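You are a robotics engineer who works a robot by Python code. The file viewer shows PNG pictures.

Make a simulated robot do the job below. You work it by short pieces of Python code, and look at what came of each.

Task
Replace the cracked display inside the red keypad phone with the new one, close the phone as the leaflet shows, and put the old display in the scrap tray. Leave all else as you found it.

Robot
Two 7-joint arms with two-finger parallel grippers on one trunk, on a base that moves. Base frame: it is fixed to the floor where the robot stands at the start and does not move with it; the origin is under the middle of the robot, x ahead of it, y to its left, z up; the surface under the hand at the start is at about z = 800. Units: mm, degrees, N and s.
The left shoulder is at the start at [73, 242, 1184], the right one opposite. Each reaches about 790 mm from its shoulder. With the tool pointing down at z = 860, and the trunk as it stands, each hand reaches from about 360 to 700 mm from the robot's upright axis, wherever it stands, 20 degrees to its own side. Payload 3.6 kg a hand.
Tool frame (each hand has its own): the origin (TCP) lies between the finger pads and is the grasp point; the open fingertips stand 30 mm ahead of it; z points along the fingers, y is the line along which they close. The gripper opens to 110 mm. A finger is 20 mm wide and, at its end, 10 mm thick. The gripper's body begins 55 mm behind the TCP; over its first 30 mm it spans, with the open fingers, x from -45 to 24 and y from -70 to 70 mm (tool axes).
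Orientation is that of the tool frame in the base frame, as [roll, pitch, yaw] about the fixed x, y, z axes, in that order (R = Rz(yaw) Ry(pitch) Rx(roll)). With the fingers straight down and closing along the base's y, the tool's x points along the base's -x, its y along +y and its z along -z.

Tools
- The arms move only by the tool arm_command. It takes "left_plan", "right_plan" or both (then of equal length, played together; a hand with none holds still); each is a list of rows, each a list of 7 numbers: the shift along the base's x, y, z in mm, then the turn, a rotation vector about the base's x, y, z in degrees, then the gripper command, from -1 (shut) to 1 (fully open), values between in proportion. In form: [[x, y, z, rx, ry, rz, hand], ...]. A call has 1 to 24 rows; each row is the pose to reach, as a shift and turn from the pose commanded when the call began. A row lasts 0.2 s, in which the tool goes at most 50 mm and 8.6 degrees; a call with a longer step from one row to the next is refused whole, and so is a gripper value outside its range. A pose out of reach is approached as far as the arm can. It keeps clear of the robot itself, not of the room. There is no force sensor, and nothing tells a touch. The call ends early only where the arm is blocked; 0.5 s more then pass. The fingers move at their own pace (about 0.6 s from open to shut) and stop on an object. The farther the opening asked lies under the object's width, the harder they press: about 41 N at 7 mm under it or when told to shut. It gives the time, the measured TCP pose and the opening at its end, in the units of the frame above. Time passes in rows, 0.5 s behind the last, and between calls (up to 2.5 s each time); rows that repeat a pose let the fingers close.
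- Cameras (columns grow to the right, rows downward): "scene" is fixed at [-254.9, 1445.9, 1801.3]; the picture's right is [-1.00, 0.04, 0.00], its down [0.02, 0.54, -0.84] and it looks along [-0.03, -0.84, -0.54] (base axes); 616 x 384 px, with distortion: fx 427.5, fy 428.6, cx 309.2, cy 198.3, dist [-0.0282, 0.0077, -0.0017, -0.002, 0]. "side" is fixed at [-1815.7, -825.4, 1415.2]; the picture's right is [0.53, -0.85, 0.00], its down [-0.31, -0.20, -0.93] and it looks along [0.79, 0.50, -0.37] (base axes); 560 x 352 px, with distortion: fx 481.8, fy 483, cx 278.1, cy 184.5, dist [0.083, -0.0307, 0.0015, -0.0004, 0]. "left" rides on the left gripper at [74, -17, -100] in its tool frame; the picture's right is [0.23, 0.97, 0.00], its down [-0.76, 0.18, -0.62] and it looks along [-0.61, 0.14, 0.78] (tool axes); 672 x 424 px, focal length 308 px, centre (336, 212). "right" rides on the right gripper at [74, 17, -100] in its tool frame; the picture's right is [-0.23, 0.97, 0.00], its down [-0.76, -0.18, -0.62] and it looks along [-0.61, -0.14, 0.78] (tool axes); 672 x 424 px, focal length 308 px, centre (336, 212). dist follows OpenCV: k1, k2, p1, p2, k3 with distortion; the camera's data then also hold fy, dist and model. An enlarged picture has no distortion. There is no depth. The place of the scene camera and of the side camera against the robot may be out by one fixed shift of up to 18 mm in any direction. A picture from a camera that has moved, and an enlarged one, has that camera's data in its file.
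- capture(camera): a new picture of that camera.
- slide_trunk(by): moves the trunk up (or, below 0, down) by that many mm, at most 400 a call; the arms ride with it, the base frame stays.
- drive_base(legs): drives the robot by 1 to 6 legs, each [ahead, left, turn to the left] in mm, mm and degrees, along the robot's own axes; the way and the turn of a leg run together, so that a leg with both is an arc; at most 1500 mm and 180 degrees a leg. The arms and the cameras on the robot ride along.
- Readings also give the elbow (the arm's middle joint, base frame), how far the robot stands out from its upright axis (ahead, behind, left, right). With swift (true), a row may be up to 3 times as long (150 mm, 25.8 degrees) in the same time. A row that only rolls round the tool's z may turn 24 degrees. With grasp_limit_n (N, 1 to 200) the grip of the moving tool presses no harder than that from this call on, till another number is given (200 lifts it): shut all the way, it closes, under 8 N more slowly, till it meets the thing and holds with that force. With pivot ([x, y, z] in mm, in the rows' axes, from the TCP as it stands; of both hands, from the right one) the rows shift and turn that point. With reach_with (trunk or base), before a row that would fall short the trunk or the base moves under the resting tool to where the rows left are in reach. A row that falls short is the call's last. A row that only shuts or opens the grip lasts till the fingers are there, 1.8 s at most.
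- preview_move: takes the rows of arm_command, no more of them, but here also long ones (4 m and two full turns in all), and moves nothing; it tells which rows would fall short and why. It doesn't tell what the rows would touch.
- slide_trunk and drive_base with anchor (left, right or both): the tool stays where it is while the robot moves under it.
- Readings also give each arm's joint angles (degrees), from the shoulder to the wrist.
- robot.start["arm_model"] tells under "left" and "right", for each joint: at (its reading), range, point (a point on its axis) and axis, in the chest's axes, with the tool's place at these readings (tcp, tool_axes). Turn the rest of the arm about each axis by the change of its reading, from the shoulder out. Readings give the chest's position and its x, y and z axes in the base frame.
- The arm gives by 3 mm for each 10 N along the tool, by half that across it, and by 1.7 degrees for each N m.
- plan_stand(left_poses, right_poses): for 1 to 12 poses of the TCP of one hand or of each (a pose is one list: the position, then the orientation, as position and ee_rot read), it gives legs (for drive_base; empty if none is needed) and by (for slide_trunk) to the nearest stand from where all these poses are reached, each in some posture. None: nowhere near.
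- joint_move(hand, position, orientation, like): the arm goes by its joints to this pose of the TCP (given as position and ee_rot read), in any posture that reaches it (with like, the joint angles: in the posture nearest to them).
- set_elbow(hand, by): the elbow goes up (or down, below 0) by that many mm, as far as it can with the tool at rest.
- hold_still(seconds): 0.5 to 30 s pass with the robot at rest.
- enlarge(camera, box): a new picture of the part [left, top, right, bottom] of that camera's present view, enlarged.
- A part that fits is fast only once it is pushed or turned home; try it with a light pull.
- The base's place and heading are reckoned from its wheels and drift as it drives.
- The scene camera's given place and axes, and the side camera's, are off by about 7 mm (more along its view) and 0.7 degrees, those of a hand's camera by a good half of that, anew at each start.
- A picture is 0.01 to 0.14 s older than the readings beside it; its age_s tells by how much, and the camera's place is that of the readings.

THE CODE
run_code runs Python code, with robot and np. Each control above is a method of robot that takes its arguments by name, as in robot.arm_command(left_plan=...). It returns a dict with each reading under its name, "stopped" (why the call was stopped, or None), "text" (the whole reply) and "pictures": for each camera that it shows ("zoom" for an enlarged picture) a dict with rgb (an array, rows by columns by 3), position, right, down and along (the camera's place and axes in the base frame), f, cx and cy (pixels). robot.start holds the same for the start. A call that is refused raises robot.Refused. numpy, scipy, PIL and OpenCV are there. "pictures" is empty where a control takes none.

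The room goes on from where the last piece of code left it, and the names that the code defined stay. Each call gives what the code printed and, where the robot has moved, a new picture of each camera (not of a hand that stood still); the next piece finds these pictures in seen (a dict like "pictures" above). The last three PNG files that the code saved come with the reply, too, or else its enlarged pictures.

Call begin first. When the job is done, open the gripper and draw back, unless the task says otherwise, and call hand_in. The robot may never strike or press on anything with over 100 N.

Request:
begin()

```text
The code runs in /workdir/runs/start0.
time_s: 0.0
left_position: [282.3, -47.5, 1056.5]
left_ee_rot: [180.0, 0.0, -180.0]
left_finger_gap: 110.1
left_joint angles: [119.4, 2.5, -93.0, 117.7, 136.1, -94.2, 141.1]
left_elbow: [364.1, 227.4, 1292.2]
right_position: [258.8, -399.3, 1006.9]
right_ee_rot: [-179.9, 0.0, -179.9]
right_finger_gap: 110.0
right_joint angles: [18.9, 134.5, -34.1, 143.8, 121.1, -53.1, 42.7]
right_elbow: [58.6, -477.9, 1392.7]
trunk travel left (down, up): [-300.0, 463.0]
robot x, y, heading: [-2.2, 1.4, -0.2]
stands out: [439.0, 270.0, 300.0, 552.0]
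chest position: [53.5, -0.4, 1185.8]
chest axes: [[0.989, 0.0, -0.1478], [0.0, 1.0, 0.0002], [0.1478, -0.0002, 0.989]]
at 0 s; pictures: scene, right, left, side
```

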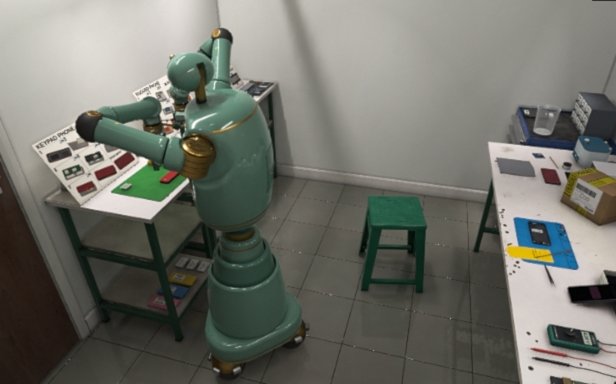

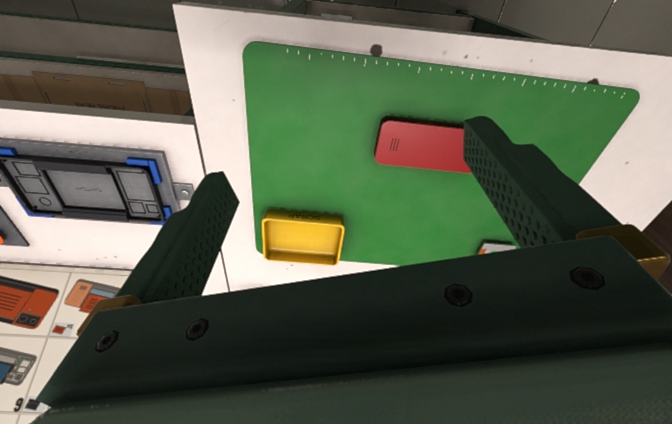

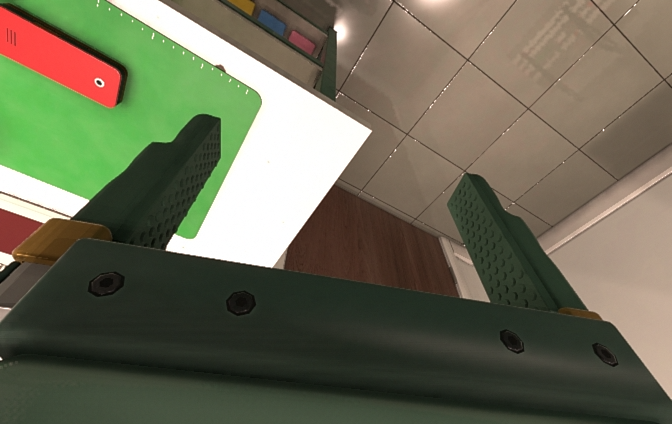

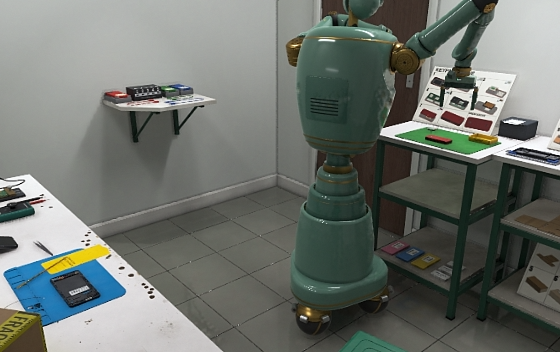

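```python
from PIL import Image
import cv2
print(robot.start.keys())
print(robot.start["arm_model"])
r=robot.enlarge(camera="scene", box=[20,105,160,215])
Image.fromarray(r["pictures"]["zoom"]["rgb"]).save("a.png")
r=robot.enlarge(camera="side", box=[400,55,540,165])
Image.fromarray(r["pictures"]["zoom"]["rgb"]).save("b.png")
print({k:(v if k!='rgb' else v.shape) for k,v in r["pictures"]["zoom"].items()})
```

```text
dict_keys(['stopped', 'text', 'time_s', 'left_position', 'left_ee_rot', 'left_finger_gap', 'left_joint angles', 'left_elbow', 'right_position', 'right_ee_rot', 'right_finger_gap', 'right_joint angles', 'right_elbow', 'trunk travel left (down, up)', 'robot x, y, heading', 'stands out', 'chest position', 'chest axes', 'pictures', 'arm_model'])
{'left': {'at': [119.42, 2.5, -93.0, 117.67, 136.12, -94.17, 141.15], 'range': [[-66.0, 170.0], [-23.0, 147.0], [-147.0, 147.0], [2.0, 144.0], [-164.0, 164.0], [-164.0, 164.0], [-172.0, 172.0]], 'point': [[19.5, 173.9, 0.2], [19.5, 242.0, 0.2], [100.9, 246.0, 46.1], [292.8, 226.5, 152.7], [284.1, 130.8, 142.1], [216.0, -46.2, 93.2], [224.1, -46.2, 38.8]], 'axis': [[0.0, -1.0, 0.0002], [-0.4916, 0.0002, 0.8708], [-0.87, -0.0436, -0.4911], [0.4889, 0.0521, -0.8708], [0.3478, 0.9038, 0.2494], [-0.6114, 0.6744, 0.4139], [-0.1479, 0.0005, 0.989]], 'slides': [False, False, False, False, False, False, False], 'tcp': [244.1, -46.3, -94.7], 'tool_axes': [[-0.989, -0.0003, -0.1479], [-0.0002, 1.0, -0.0006], [0.1479, -0.0005, -0.989]]}, 'right': {'at': [18.85, 134.53, -34.11, 143.81, 121.09, -53.08, 42.72], 'range': [[-66.0, 170.0], [-23.0, 147.0], [-147.0, 147.0], [2.0, 144.0], [-164.0, 164.0], [-164.0, 164.0], [-172.0, 172.0]], 'point': [[19.5, -173.4, 0.2], [19.5, -241.5, 0.3], [-1.7, -308.2, 62.4], [-24.7, -475.3, 204.1], [59.4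, -465.2, 157.6], [200.8, -398.1, 39.9], [209.0, -398.1, -14.5]], 'axis': [[0.0, -1.0, 0.0002], [-0.9462, 0.0, -0.3235], [-0.2269, -0.7128, 0.6637], [0.3397, 0.5808, 0.7398], [0.7221, 0.343, -0.6008], [0.6562, -0.6356, -0.4068], [0.1479, -0.0013, -0.989]], 'slides': [False, False, False, False, False, False, False], 'tcp': [228.9, -398.3, -148.0], 'tool_axes': [[-0.989, -0.0021, -0.1479], [-0.0018, 1.0, -0.0016], [0.1479, -0.0013, -0.989]]}}
{'position': array([-1815.7,  -825.4,  1415.2]), 'right': array([ 0.5325, -0.8464,  0.    ]), 'down': array([-0.31  , -0.195 , -0.9305]), 'along': array([ 0.7876,  0.4955, -0.3663]), 'f': 1549.3, 'cx': -327.0, 'cy': 411.7, 'age_s': 0.111, 'rgb': (350, 560, 3)}
at 0 s; pictures: a.png, b.png
```

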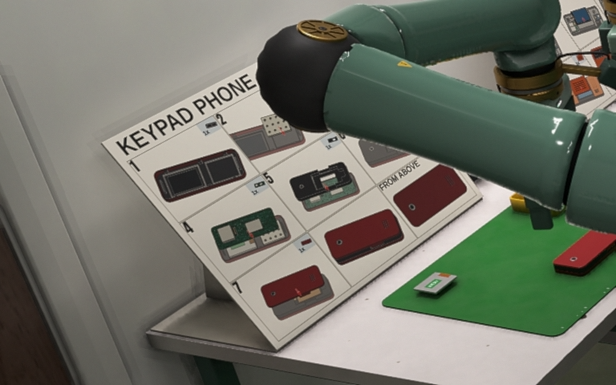

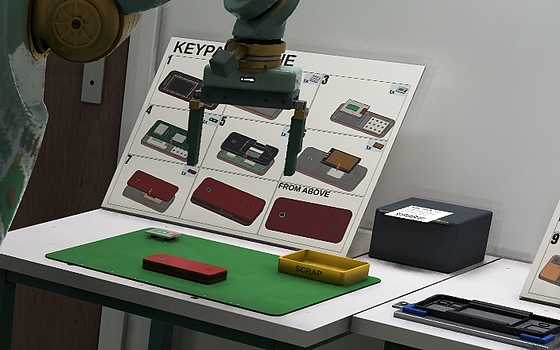

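```python
from scipy.spatial.transform import Rotation as Rot
np.set_printoptions(precision=1,suppress=True)
def ray(p,u,v):
    d=p['along']+p['right']*(u-p['cx'])/p['f']+p['down']*(v-p['cy'])/p.get('fy',p['f'])
    return np.array(p['position'],float), d/np.linalg.norm(d)
def onz(p,u,v,z):
    o,d=ray(p,u,v); return o+d*(z-o[2])/d[2]
def proj(p,X):
    d=np.array(X,float)-p['position']; w=d@p['along']
    return np.array([p['cx']+p['f']*(d@p['right'])/w, p['cy']+p.get('fy',p['f'])*(d@p['down'])/w])
def tri(obs):
    A=np.zeros((3,3));b=np.zeros(3)
    for p,u,v in obs:
        o,d=ray(p,u,v);M=np.eye(3)-np.outer(d,d);A+=M;b+=M@o
    X=np.linalg.solve(A,b)
    res=[np.linalg.norm(np.cross(X-ray(p,u,v)[0],ray(p,u,v)[1])) for p,u,v in obs]
    return X,np.array(res)
def zoom(cam,box,name=None):
    p=robot.enlarge(camera=cam,box=[int(x) for x in box])["pictures"]["zoom"]
    if name: Image.fromarray(p['rgb']).save(name)
    return p
P0=robot.start['pictures']
for k,p in P0.items(): print(k,{a:(b if a!='rgb' else b.shape) for a,b in p.items()})
print(onz(P0['right'],420,143,815),onz(P0['right'],303,238,805),onz(P0['left'],100,83,815))
print(onz(P0['right'],174,4,800),onz(P0['left'],372,130,800))
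zoom('scene',[35,125,105,205],'a.png')
zoom('side',[420,68,520,138],'b.png')
zoom('scene',[75,135,145,195],'c.png')
```

```text
scene {'position': array([-254.9, 1445.9, 1801.3]), 'right': array([-1.,  0.,  0.]), 'down': array([ 0. ,  0.5, -0.8]), 'along': array([-0. , -0.8, -0.5]), 'f': 427.5, 'cx': 309.2, 'cy': 198.3, 'fy': 428.6, 'dist': array([-0.,  0., -0., -0.,  0.]), 'model': 'radial', 'age_s': 0.122, 'rgb': (384, 616, 3)}
right {'position': array([ 184.8, -382.2, 1106.5]), 'right': array([ 0.2,  1. , -0. ]), 'down': array([ 0.8, -0.2,  0.6]), 'along': array([ 0.6, -0.1, -0.8]), 'f': 307.8, 'cx': 336.0, 'cy': 212.0, 'age_s': 0.116, 'rgb': (424, 672, 3)}
left {'position': array([ 207.7,  -64.1, 1156.1]), 'right': array([-0.2,  1. ,  0. ]), 'down': array([0.8, 0.2, 0.6]), 'along': array([ 0.6,  0.1, -0.8]), 'f': 307.8, 'cx': 336.0, 'cy': 212.0, 'age_s': 0.118, 'rgb': (424, 672, 3)}
side {'position': array([-1815.7,  -825.4,  1415.2]), 'right': array([ 0.5, -0.8,  0. ]), 'down': array([-0.3, -0.2, -0.9]), 'along': array([ 0.8,  0.5, -0.4]), 'f': 481.8, 'cx': 278.1, 'cy': 184.5, 'fy': 483.0, 'dist': array([ 0.1, -0. ,  0. , -0. ,  0. ]), 'model': 'radial', 'age_s': 0.111, 'rgb': (352, 560, 3)}
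[ 341.9 -330.4  815. ] [ 452. -490.  805.] [ 358.6 -286.   815. ]
[ 177.8 -518.7  800. ] [349.3  14.3 800. ]
at 0 s; pictures: a.png, b.png, c.png
```

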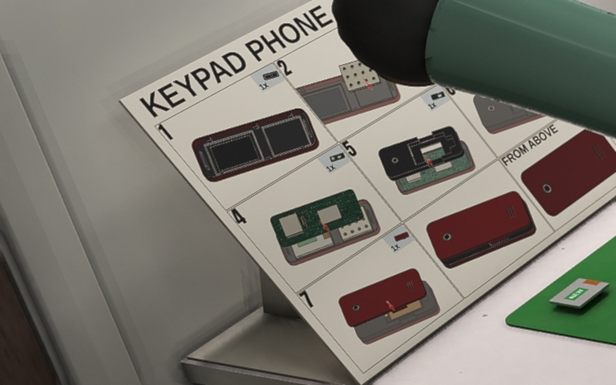

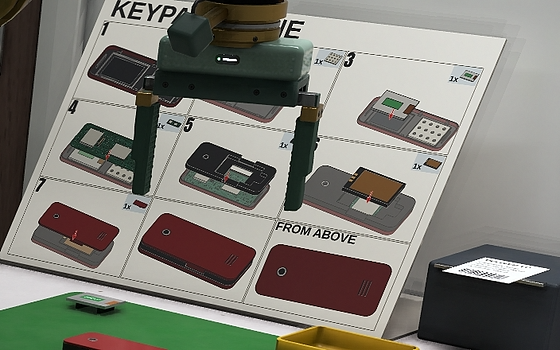

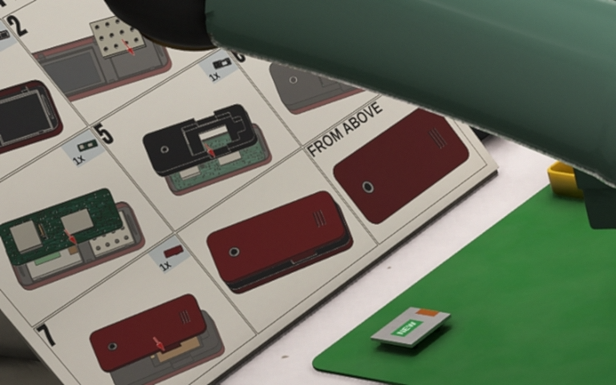

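```python
np.set_printoptions(precision=2,suppress=True)
a=zoom('scene',[20,105,160,215]); b=zoom('side',[400,55,540,165])
print('TL',tri([(a,101,142),(b,168,36)]))
print('BL',tri([(a,278,349),(b,101,207)]))
print('BR',tri([(a,482,197),(b,346,256)]))
print('new',tri([(a,436,283),(b,163,233)]))
print('matBL',tri([(a,383,304),(b,150,228)]))
print('matFL',tri([(a,562,336),(b,46,256)]))
r=zoom('right',[350,90,510,190],'a.png')
l=zoom('left',[0,0,180,120],'b.png')
```

```text
TL (array([ 794.48, -137.2 , 1059.93]), array([0.18, 0.18]))
BL (array([654.25, -97.71, 799.11]), array([0.01, 0.01]))
BR (array([ 526.45, -494.47,  801.56]), array([5.38, 5.38]))
new (array([ 508.13, -238.12,  806.7 ]), array([1.78, 1.78]))
matBL (array([ 565.83, -203.07,  797.22]), array([1.22, 1.22]))
matFL (array([ 319.99, -121.67,  797.1 ]), array([3.05, 3.05]))
at 0 s; pictures: a.png, b.png
```

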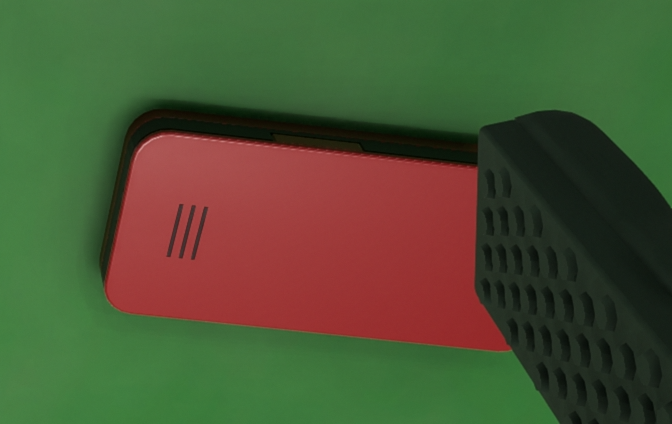

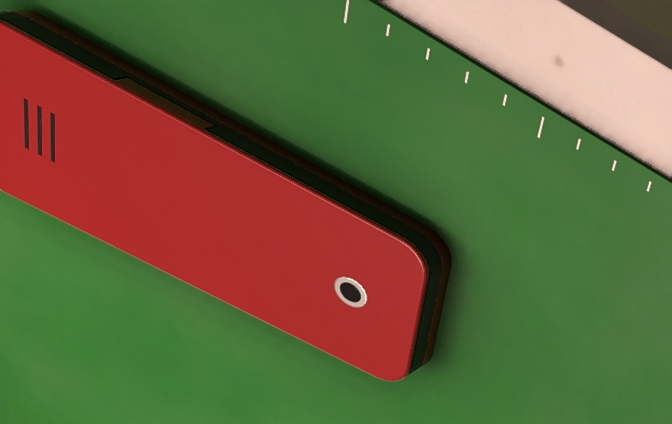

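```python
r=robot.drive_base(legs=[[-15,0,-18],[0,-170,0]])
print(r['text'])
```

```text
time_s: 2.6
left_position: [184.3, -294.0, 1057.1]
left_ee_rot: [179.8, 0.1, 161.5]
left_finger_gap: 110.1
left_joint angles: [119.4, 2.4, -93.0, 117.6, 136.2, -94.2, 141.1]
left_elbow: [351.5, -63.2, 1294.2]
right_position: [50.8, -618.9, 1005.2]
right_ee_rot: [179.9, 0.0, 161.7]
right_finger_gap: 110.0
right_joint angles: [18.8, 134.5, -34.1, 143.8, 121.1, -53.1, 42.7]
right_elbow: [-160.6, -629.6, 1393.1]
trunk travel left (down, up): [-300.0, 463.0]
robot x, y, heading: [-68.6, -155.9, -18.3]
stands out: [439.0, 304.0, 298.0, 554.0]
chest position: [-18.2, -177.3, 1186.6]
chest axes: [[0.9384, -0.3123, -0.1478], [0.316, 0.9487, 0.0021], [0.1396, -0.0487, 0.989]]
at 3 s; pictures: scene, right, left, side
```

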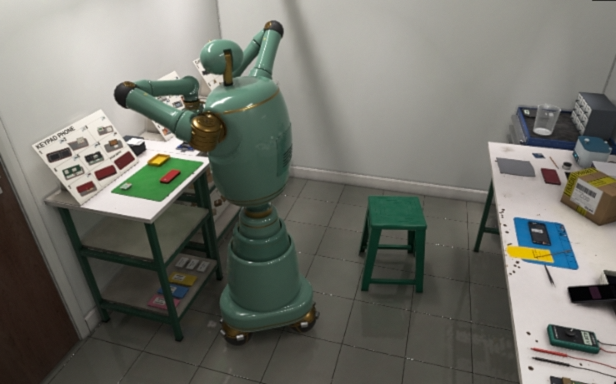

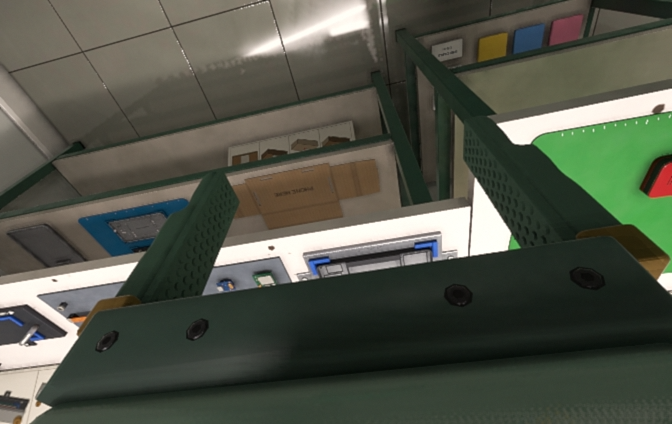

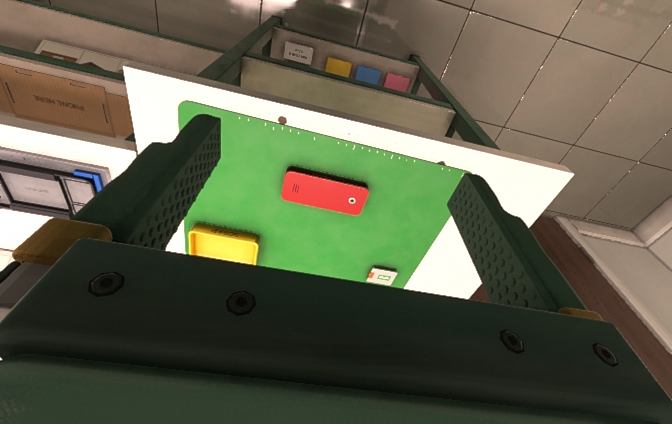

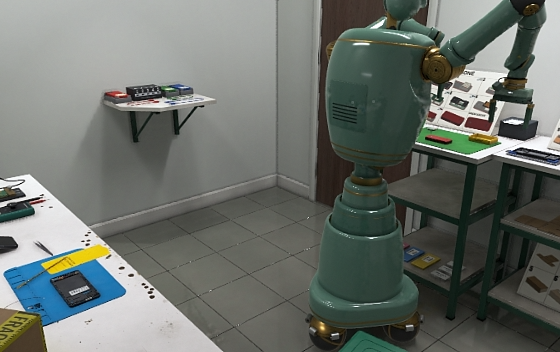

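```python
WY=-18.0; WO=np.array([-68.6,-155.9,0.])
RW=Rot.from_euler('z',WY,degrees=True).as_matrix()
def w2b(p): return RW@np.array(p,float)+WO
def b2w(p): return RW.T@(np.array(p,float)-WO)
def Rz(a): return Rot.from_euler('z',a,degrees=True).as_matrix()
def Ry(a): return Rot.from_euler('y',a,degrees=True).as_matrix()
def Rx(a): return Rot.from_euler('x',a,degrees=True).as_matrix()
D0=np.diag([-1.,1,-1])
def Rd(yaw=0,tilt=0,roll=0): # W-frame orientation; tilt>0 fingers point ahead
    return Rz(yaw)@Ry(-tilt)@Rx(roll)@D0
last=r
def meas(h,r=None):
    r=r or last
    return b2w(r[h+'_position']), RW.T@Rot.from_euler('xyz',r[h+'_ee_rot'],degrees=True).as_matrix()
cmd={h:list(meas(h))+[1.0] for h in('left','right')}
def g_of(mm): return float(np.clip(mm/55.-1,-1,1))
def rows_for(h,pos,R,g,n,hold=0):
    p0,R0,g0=cmd[h]
    dp=RW@(np.array(pos,float)-p0); rv=RW@Rot.from_matrix(R@R0.T).as_rotvec(degrees=True)
    rows=[list(dp*(i/n))+list(rv*(i/n))+[g] for i in range(1,n+1)]
    return [[float(x) for x in row] for row in rows+[rows[-1]]*hold]
def state(h):
    p,R=meas(h); pc,Rc,g=cmd[h]
    e=Rot.from_matrix(R@Rc.T).as_rotvec(degrees=True)
    print(h,'W',p,'err',p-pc,'roterr',e,'gap',last[h+'_finger_gap'],'q',last[h+'_joint angles'])
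def move(h,pos=None,R=None,gap=None,step=40,rstep=7.5,hold=0,quiet=False,d=None,**kw):
    global last
    p0,R0,g0=cmd[h]
    pos=p0.copy() if pos is None else np.array(pos,float)
    if d is not None: pos=pos+np.array(d,float)
    R=R0 if R is None else R
    g=g0 if gap is None else g_of(gap)
    rv=Rot.from_matrix(R@R0.T).as_rotvec(degrees=True)
    N=max(1,int(np.ceil(max(np.linalg.norm(pos-p0)/step,np.linalg.norm(rv)/rstep))))
    done=0
    while done<N:
        n=min(24-hold,N-done); done+=n
        pt=p0+(pos-p0)*done/N; Rt=Rot.from_rotvec(rv*done/N,degrees=True).as_matrix()@R0
        r=robot.arm_command(**{h+'_plan':rows_for(h,pt,Rt,g,n,hold if done==N else 0)},**kw)
        last=r
        if r['stopped']:
            print('STOPPED',r['stopped']); cmd[h]=list(meas(h))+[g]; state(h); return False
        cmd[h]=[pt,Rt,g]
    if not quiet: state(h)
    return True
def cap(cam,name=None):
    p=robot.capture(camera=cam)['pictures'][cam]
    if name: Image.fromarray(p['rgb']).save(name)
    return p
def W(p):
    q=dict(p); q['position']=b2w(p['position'])
    for k in('right','down','along'): q[k]=RW.T@p[k]
    return q
CAM={'left':np.array([74,-17,-100.]),'right':np.array([74,17,-100.])}
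state('left');state('right')
R=Rd(0,42)
pos=np.array([480,40,1085])-R@CAM['left']; print(pos)
print(robot.preview_move(left_plan=rows_for('left',pos,R,1,10))['text'])
```

```text
left W [ 283.2   -53.19 1057.1 ] err [0. 0. 0.] roterr [0. 0. 0.] gap 110.1 q [119.4, 2.4, -93.0, 117.6, 136.2, -94.2, 141.1]
right W [ 256.63 -403.44 1005.2 ] err [0. 0. 0.] roterr [0. 0. 0.] gap 110.0 q [18.8, 134.5, -34.1, 143.8, 121.1, -53.1, 42.7]
[ 601.91   57.   1060.2 ]
every row is in reach
at 3 s; pictures: scene, side
```

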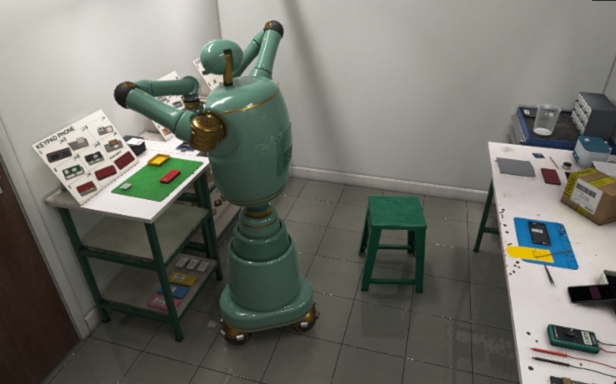

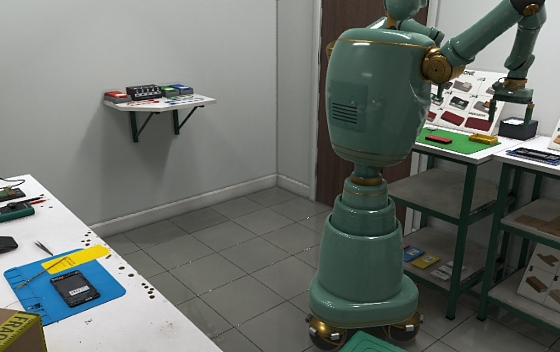

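```python
move('left',[575,60,1070],Rd(0,42))
p=cap('left')
Image.fromarray(p['rgb'][::-1,::-1]).resize((1344,848),Image.LANCZOS).save('a.png')
```

```text
left W [ 573.9    61.77 1069.7 ] err [-1.1   1.77 -0.3 ] roterr [-0.07  0.3   0.03] gap 110.1 q [109.8, 24.3, -98.0, 104.9, 85.4, -94.3, 114.7]
at 5 s; pictures: scene, left, side, a.png
```

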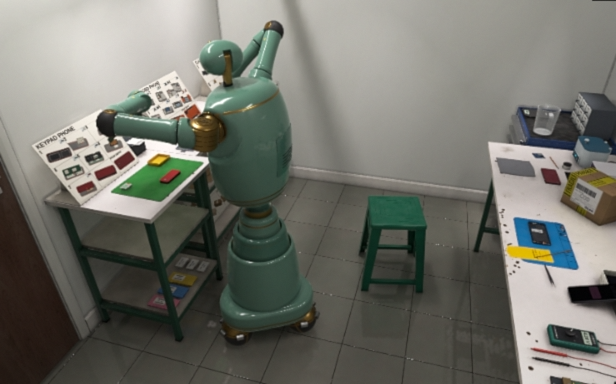

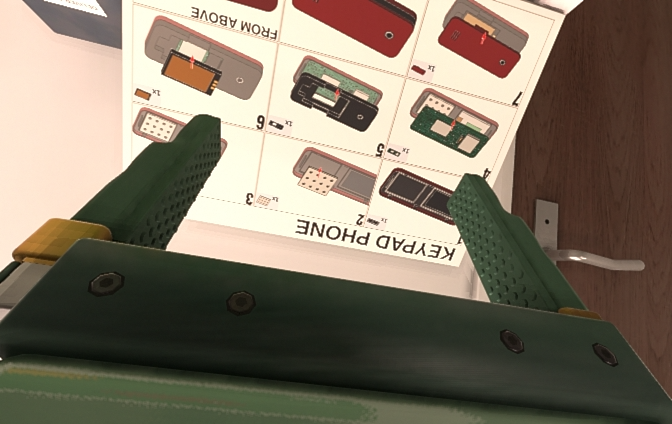

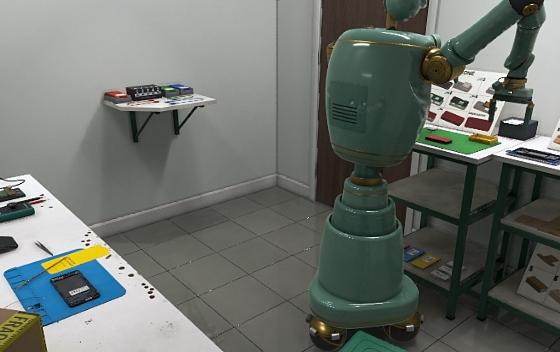

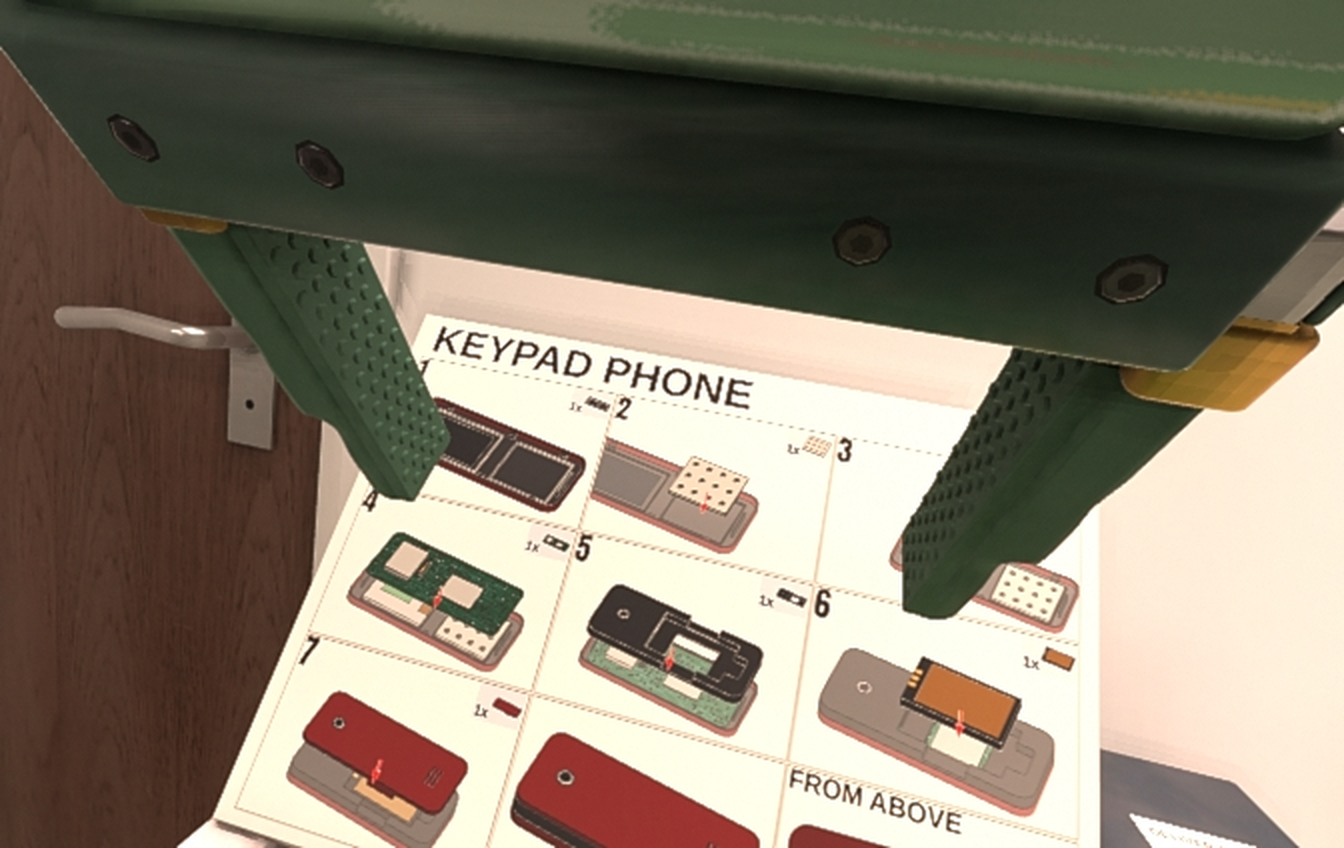

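```python
def zf(cam,box,name,scale=1.5):
    p=zoom(cam,box)
    im=Image.fromarray(p['rgb'][::-1,::-1]); im=im.resize((int(im.width*scale),int(im.height*scale)),Image.LANCZOS); im.save(name)
    return p
zf('left',[395,85,510,165],'a.png')
zf('left',[275,50,395,140],'b.png')
zf('left',[135,10,275,105],'c.png')
```

```text
at 5 s; pictures: a.png, b.png, c.png
```

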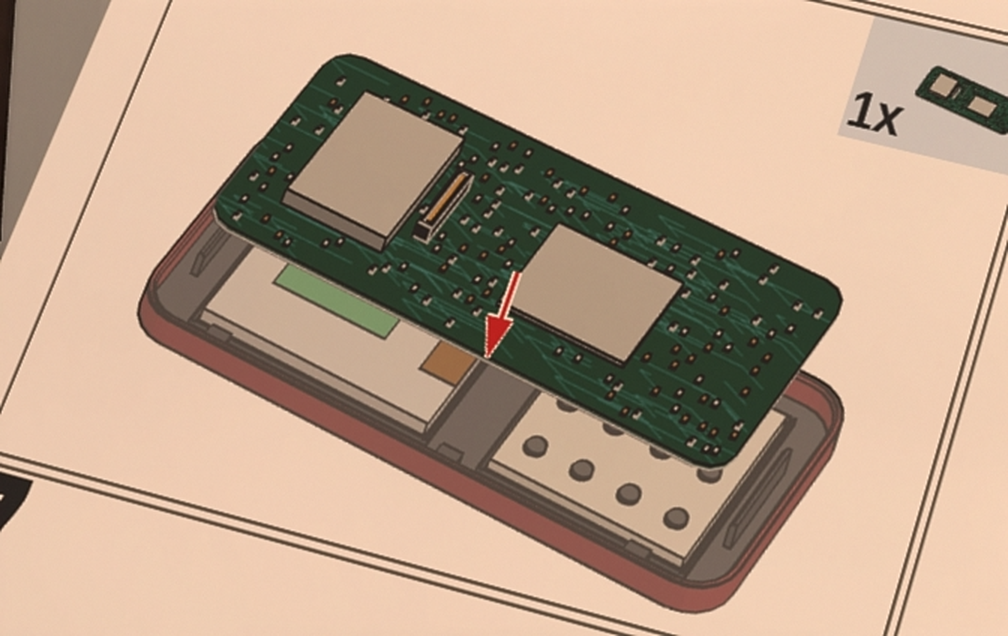

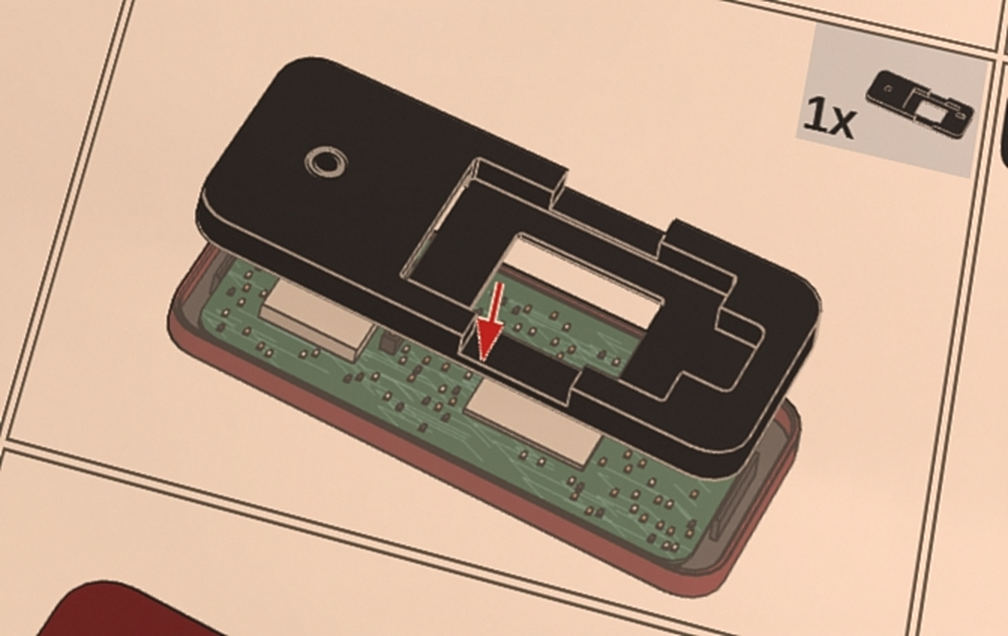

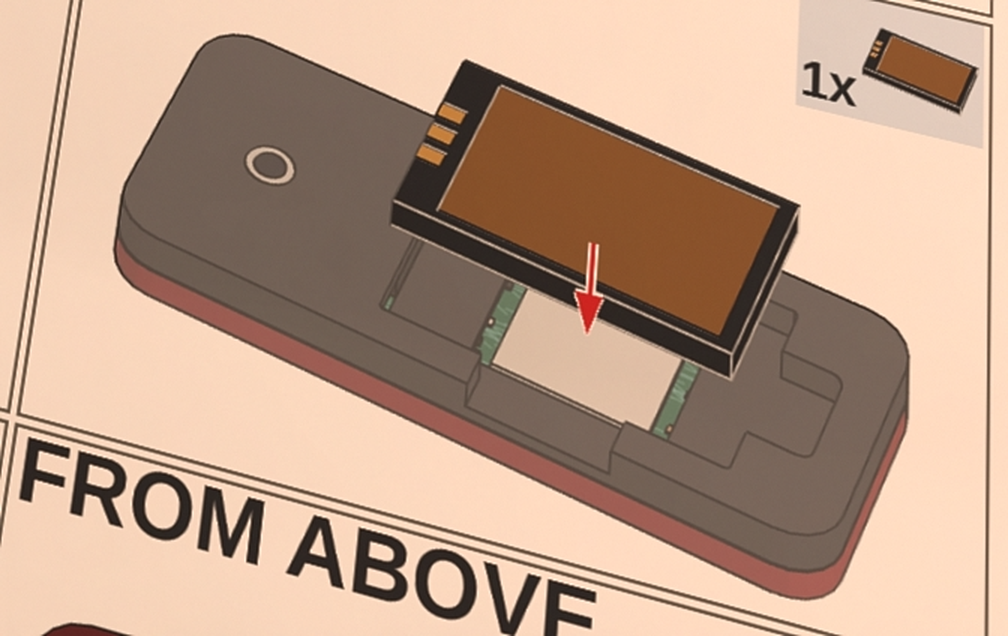

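```python
move('left',[610,-20,1110],Rd(0,48))
p=cap('left')
pw=W(p)
for i,X in enumerate([(785,215,1003),(785,75,1003),(785,-65,1003)]):
    u,v=proj(pw,X); print(u,v)
    zf('left',[max(0,u-70),max(0,v-45),u+70,v+45],'abc'[i]+'.png')
```

```text
left W [ 608.42  -19.23 1109.6 ] err [-1.58  0.77 -0.4 ] roterr [-0.2   0.4  -0.02] gap 110.1 q [111.2, 9.1, -95.6, 88.2, 83.8, -95.1, 113.4]
533.1291848409863 160.07539047785204
414.5954778632748 132.75342154587926
280.3562880095253 101.81134550562695
at 6 s; pictures: scene, left, side, a.png, b.png, c.png
```

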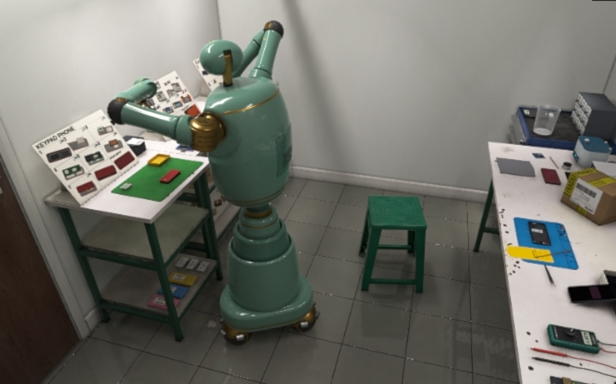

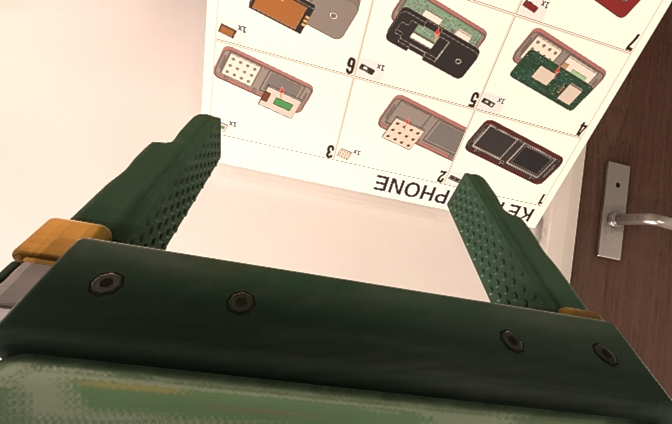

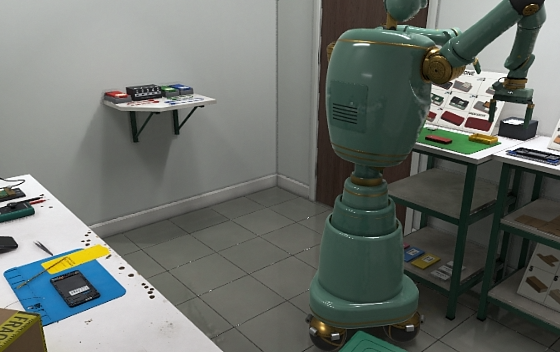

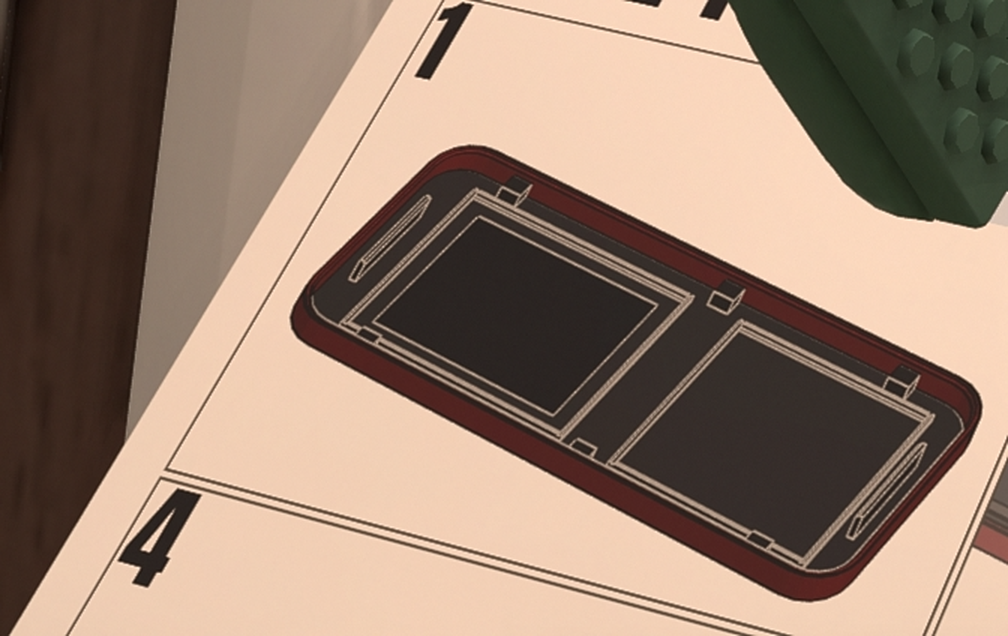

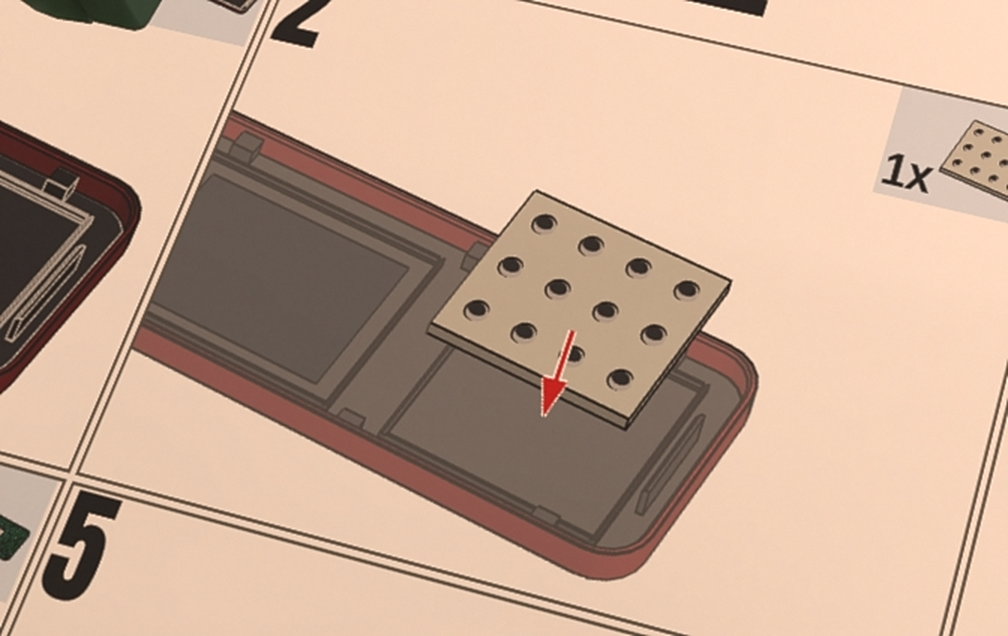

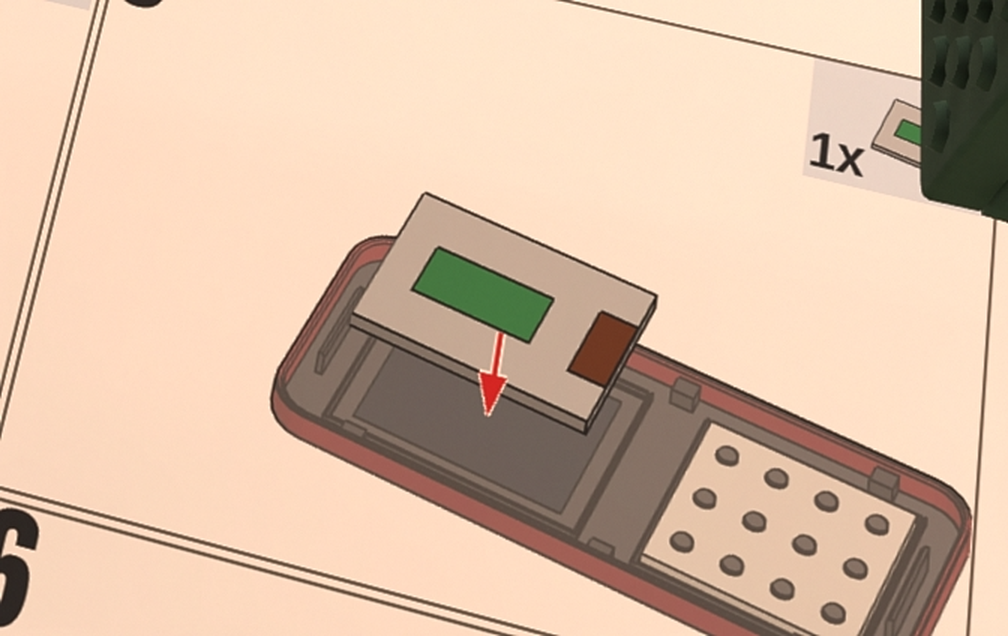

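```python
move('left',[575,60,980],Rd(0,36))
p=cap('left')
pw=W(p)
for i,X in enumerate([(695,215,845),(695,75,845),(695,-65,845)]):
    u,v=proj(pw,X); print(u,v)
    zf('left',[max(0,u-85),max(0,v-55),u+85,v+55],'abc'[i]+'.png')
```

```text
left W [574.12  61.74 980.2 ] err [-0.88  1.74  0.2 ] roterr [-0.24 -0.1  -0.28] gap 110.1 q [99.9, 23.4, -100.2, 101.0, 78.9, -89.1, 112.3]
488.4570361913736 133.85551394302496
348.2665872584038 100.7147602211509
187.13457731010928 62.6234615695555
at 8 s; pictures: scene, left, side, a.png, b.png, c.png
```

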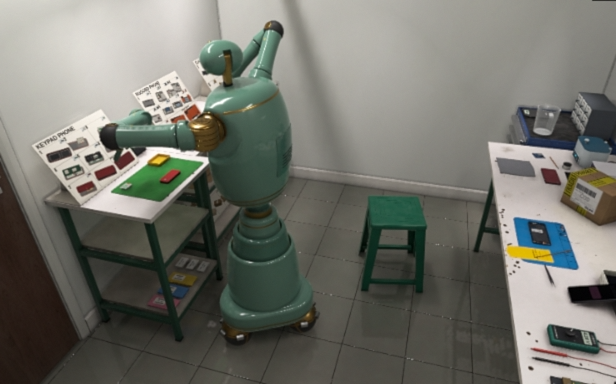

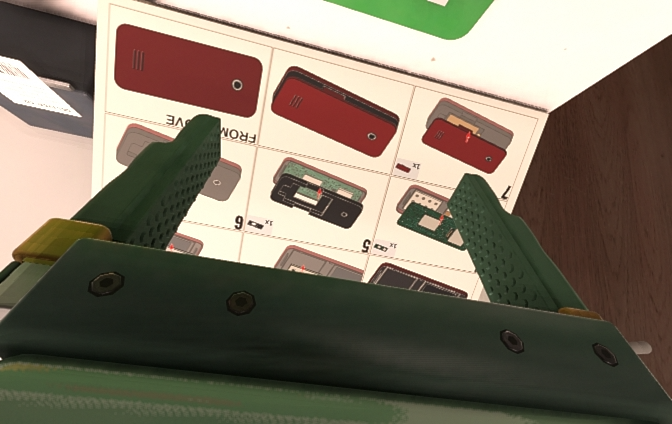

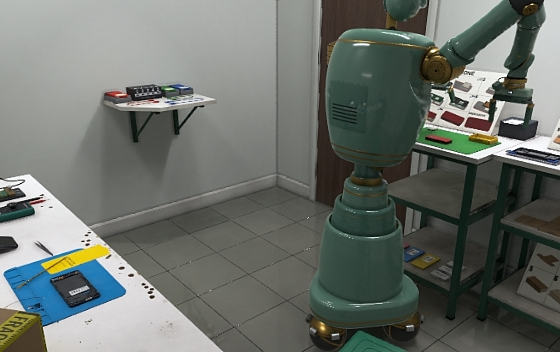

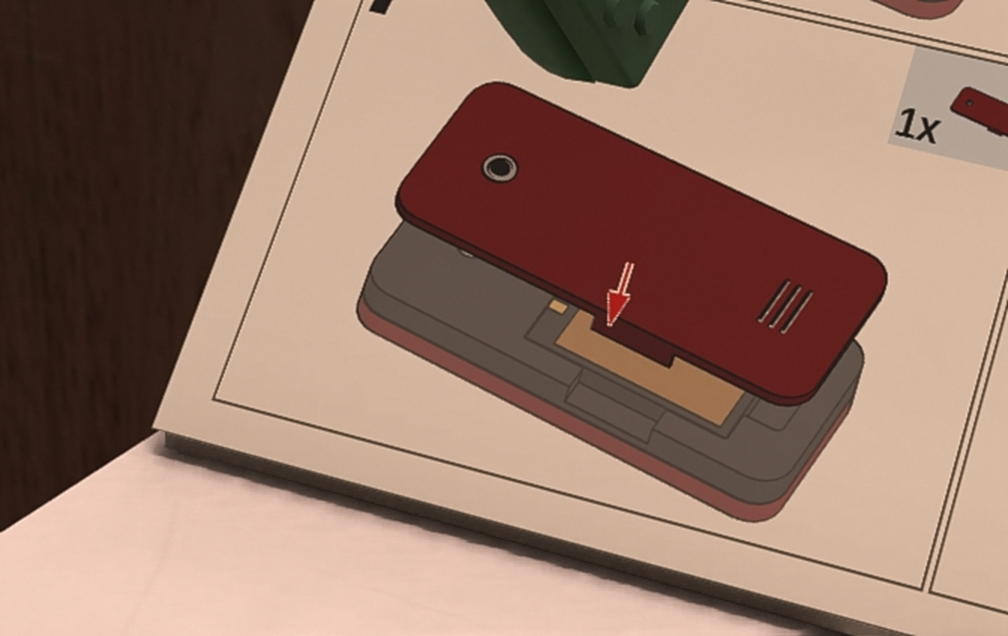

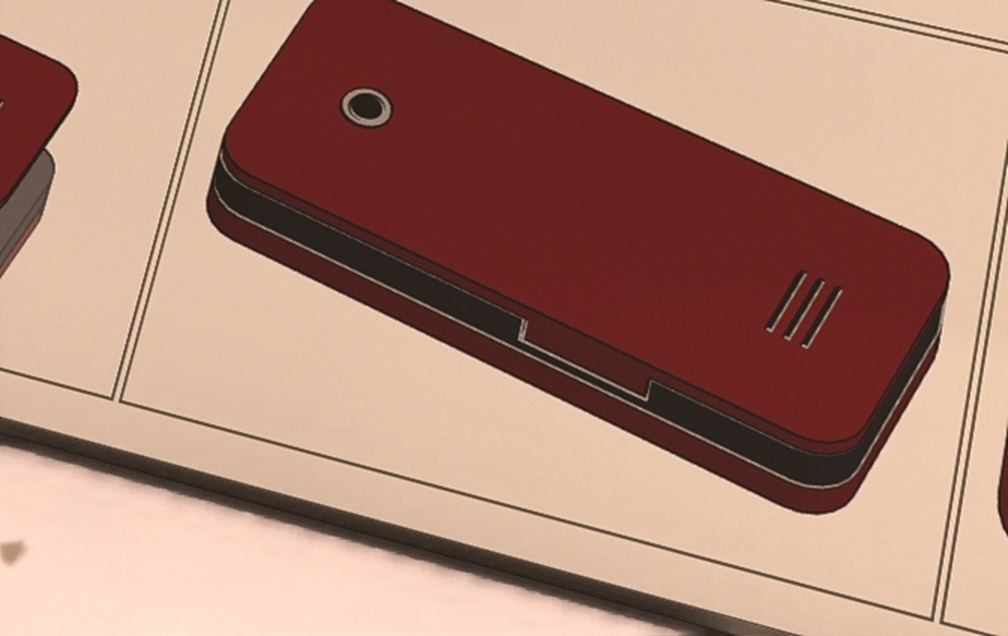

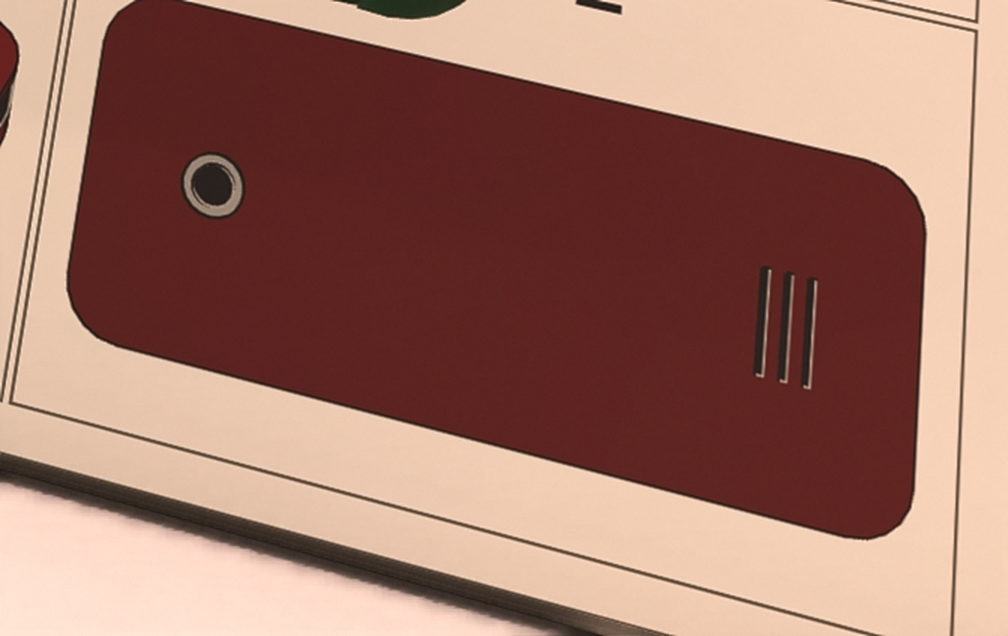

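```python
move('left',[470,0,980],Rd(0,10),quiet=True)
move('left',[450,-33,900],Rd(0,0))
p=cap('left'); pw=W(p)
u,v=proj(pw,(446,-33,812)); print(u,v)
zf('left',[u-140,max(0,v-88),u+140,v+88],'a.png')
```

```text
left W [450.26 -29.19 898.2 ] err [ 0.26  3.81 -1.8 ] roterr [-0.3  0.4 -0.1] gap 110.1 q [94.3, 7.2, -101.9, 89.2, 113.6, -92.2, 110.7]
331.78081795481654 116.63146468930893
at 10 s; pictures: scene, left, side, a.png
```

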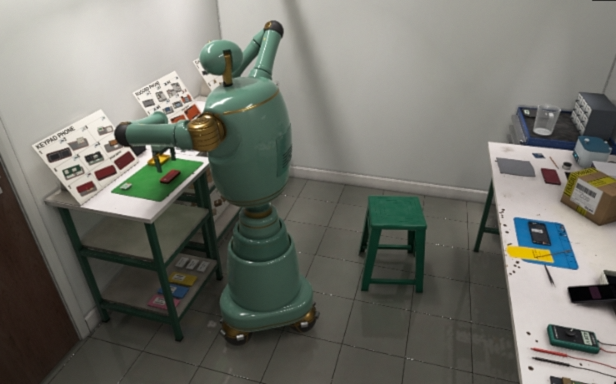

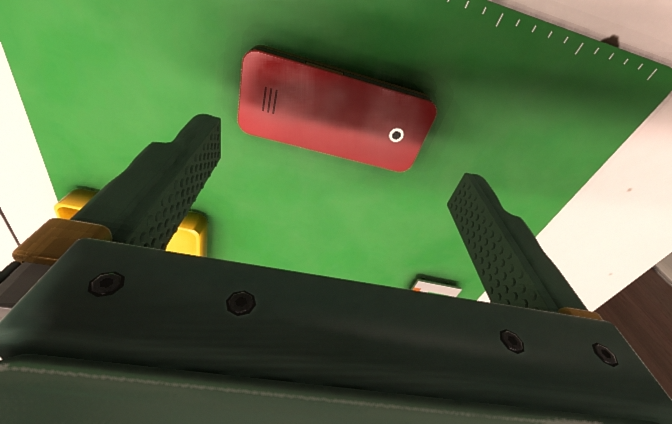

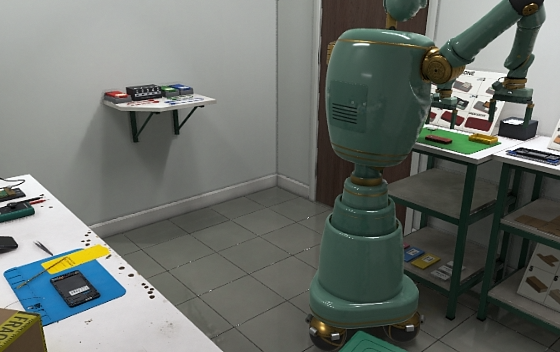

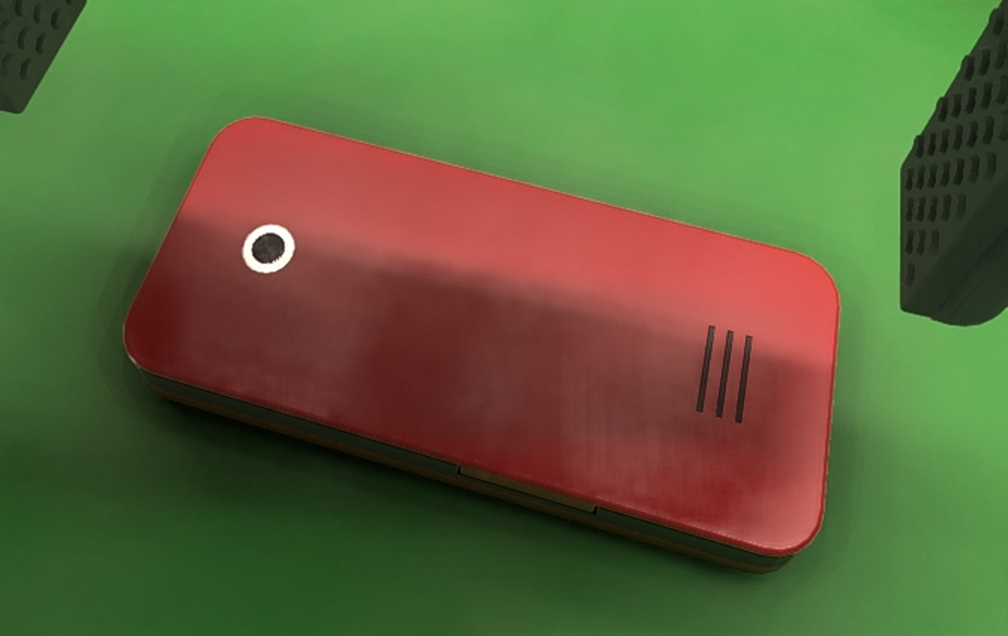

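```python
last=robot.hold_still(seconds=1.0); state('left'); print(last['chest position'])
for d in ([0,0,10],[0,0,-10],[10,0,0],[-10,0,0],[0,10,0],[0,-10,0],[0,0,1],[0,0,1],[0,0,-1],[0,0,-1]):
    move('left',d=d,hold=2)
print(last['text'])
```

```text
left W [450.48 -29.22 898.3 ] err [ 0.48  3.78 -1.7 ] roterr [-0.4  0.3  0. ] gap 110.1 q [94.3, 7.3, -101.9, 89.3, 113.5, -92.2, 110.7]
[-16.2, -175.3, 1185.7]
left W [450.95 -29.39 908.5 ] err [ 0.95  3.61 -1.5 ] roterr [-0.3  0.2  0. ] gap 110.1 q [95.6, 7.3, -101.5, 89.8, 115.0, -92.9, 111.2]
left W [449.69 -29.06 899.8 ] err [-0.31  3.94 -0.2 ] roterr [-0.3  0.2  0. ] gap 110.1 q [94.5, 7.2, -101.9, 89.5, 113.7, -92.2, 110.9]
left W [458.22 -30.71 901.3 ] err [-1.78  2.29  1.3 ] roterr [-0.3  0.3  0. ] gap 110.1 q [94.3, 6.6, -101.5, 86.8, 114.3, -92.6, 108.8]
left W [450.54 -29.41 899.5 ] err [ 0.54  3.59 -0.5 ] roterr [-0.5  0.3  0. ] gap 110.1 q [94.5, 7.1, -101.9, 89.1, 113.8, -92.2, 110.6]
left W [449.54 -20.17 900.5 ] err [-0.46  2.83  0.5 ] roterr [-0.3  0.2 -0.1] gap 110.1 q [94.7, 8.8, -102.0, 90.8, 113.6, -92.1, 110.6]
left W [450.16 -29.85 900.2 ] err [0.16 3.15 0.2 ] roterr [-0.5  0.3  0.1] gap 110.1 q [94.6, 6.9, -102.0, 88.9, 113.9, -92.2, 110.7]
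left W [450.02 -31.06 900.6 ] err [ 0.02  1.94 -0.4 ] roterr [-0.4  0.3 -0.1] gap 110.1 q [94.7, 6.9, -101.9, 89.1, 114.1, -92.2, 110.9]
left W [449.08 -30.1  901.3 ] err [-0.92  2.9  -0.7 ] roterr [-0.4  0.3 -0.1] gap 110.1 q [94.8, 7.0, -101.9, 89.3, 114.1, -92.3, 110.9]
left W [450.24 -31.72 901.  ] err [0.24 1.28 0.  ] roterr [-0.4  0.3  0.1] gap 110.1 q [94.7, 6.9, -101.9, 89.1, 114.0, -92.2, 110.8]
left W [450.43 -31.03 899.2 ] err [ 0.43  1.97 -0.8 ] roterr [-0.4  0.2  0.1] gap 110.1 q [94.6, 7.0, -102.0, 89.0, 113.9, -92.2, 110.7]
time_s: 18.9
left_position: [350.2, -324.6, 899.2]
left_ee_rot: [-179.6, -0.2, 162.1]
left_finger_gap: 110.1
left_joint angles: [94.6, 7.0, -102.0, 89.0, 113.9, -92.2, 110.7]
left_elbow: [381.6, -41.5, 1153.2]
right_position: [51.7, -617.3, 1006.5]
right_ee_rot: [-180.0, 0.0, 161.7]
right_finger_gap: 110.0
right_joint angles: [19.3, 134.8, -34.1, 143.9, 121.7, -53.3, 42.4]
right_elbow: [-163.8, -626.7, 1388.8]
left joints allow a turn about the tool's z of: [300.0, -100.0]
trunk travel left (down, up): [-300.0, 463.0]
robot x, y, heading: [-68.4, -155.5, -18.3]
stands out: [505.0, 304.0, 312.0, 551.0]
chest position: [-16.2, -175.2, 1185.7]
chest axes: [[0.9381, -0.3126, -0.1495], [0.3161, 0.9487, 0.0002], [0.1418, -0.0474, 0.9888]]
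at 19 s; pictures: scene, side
```

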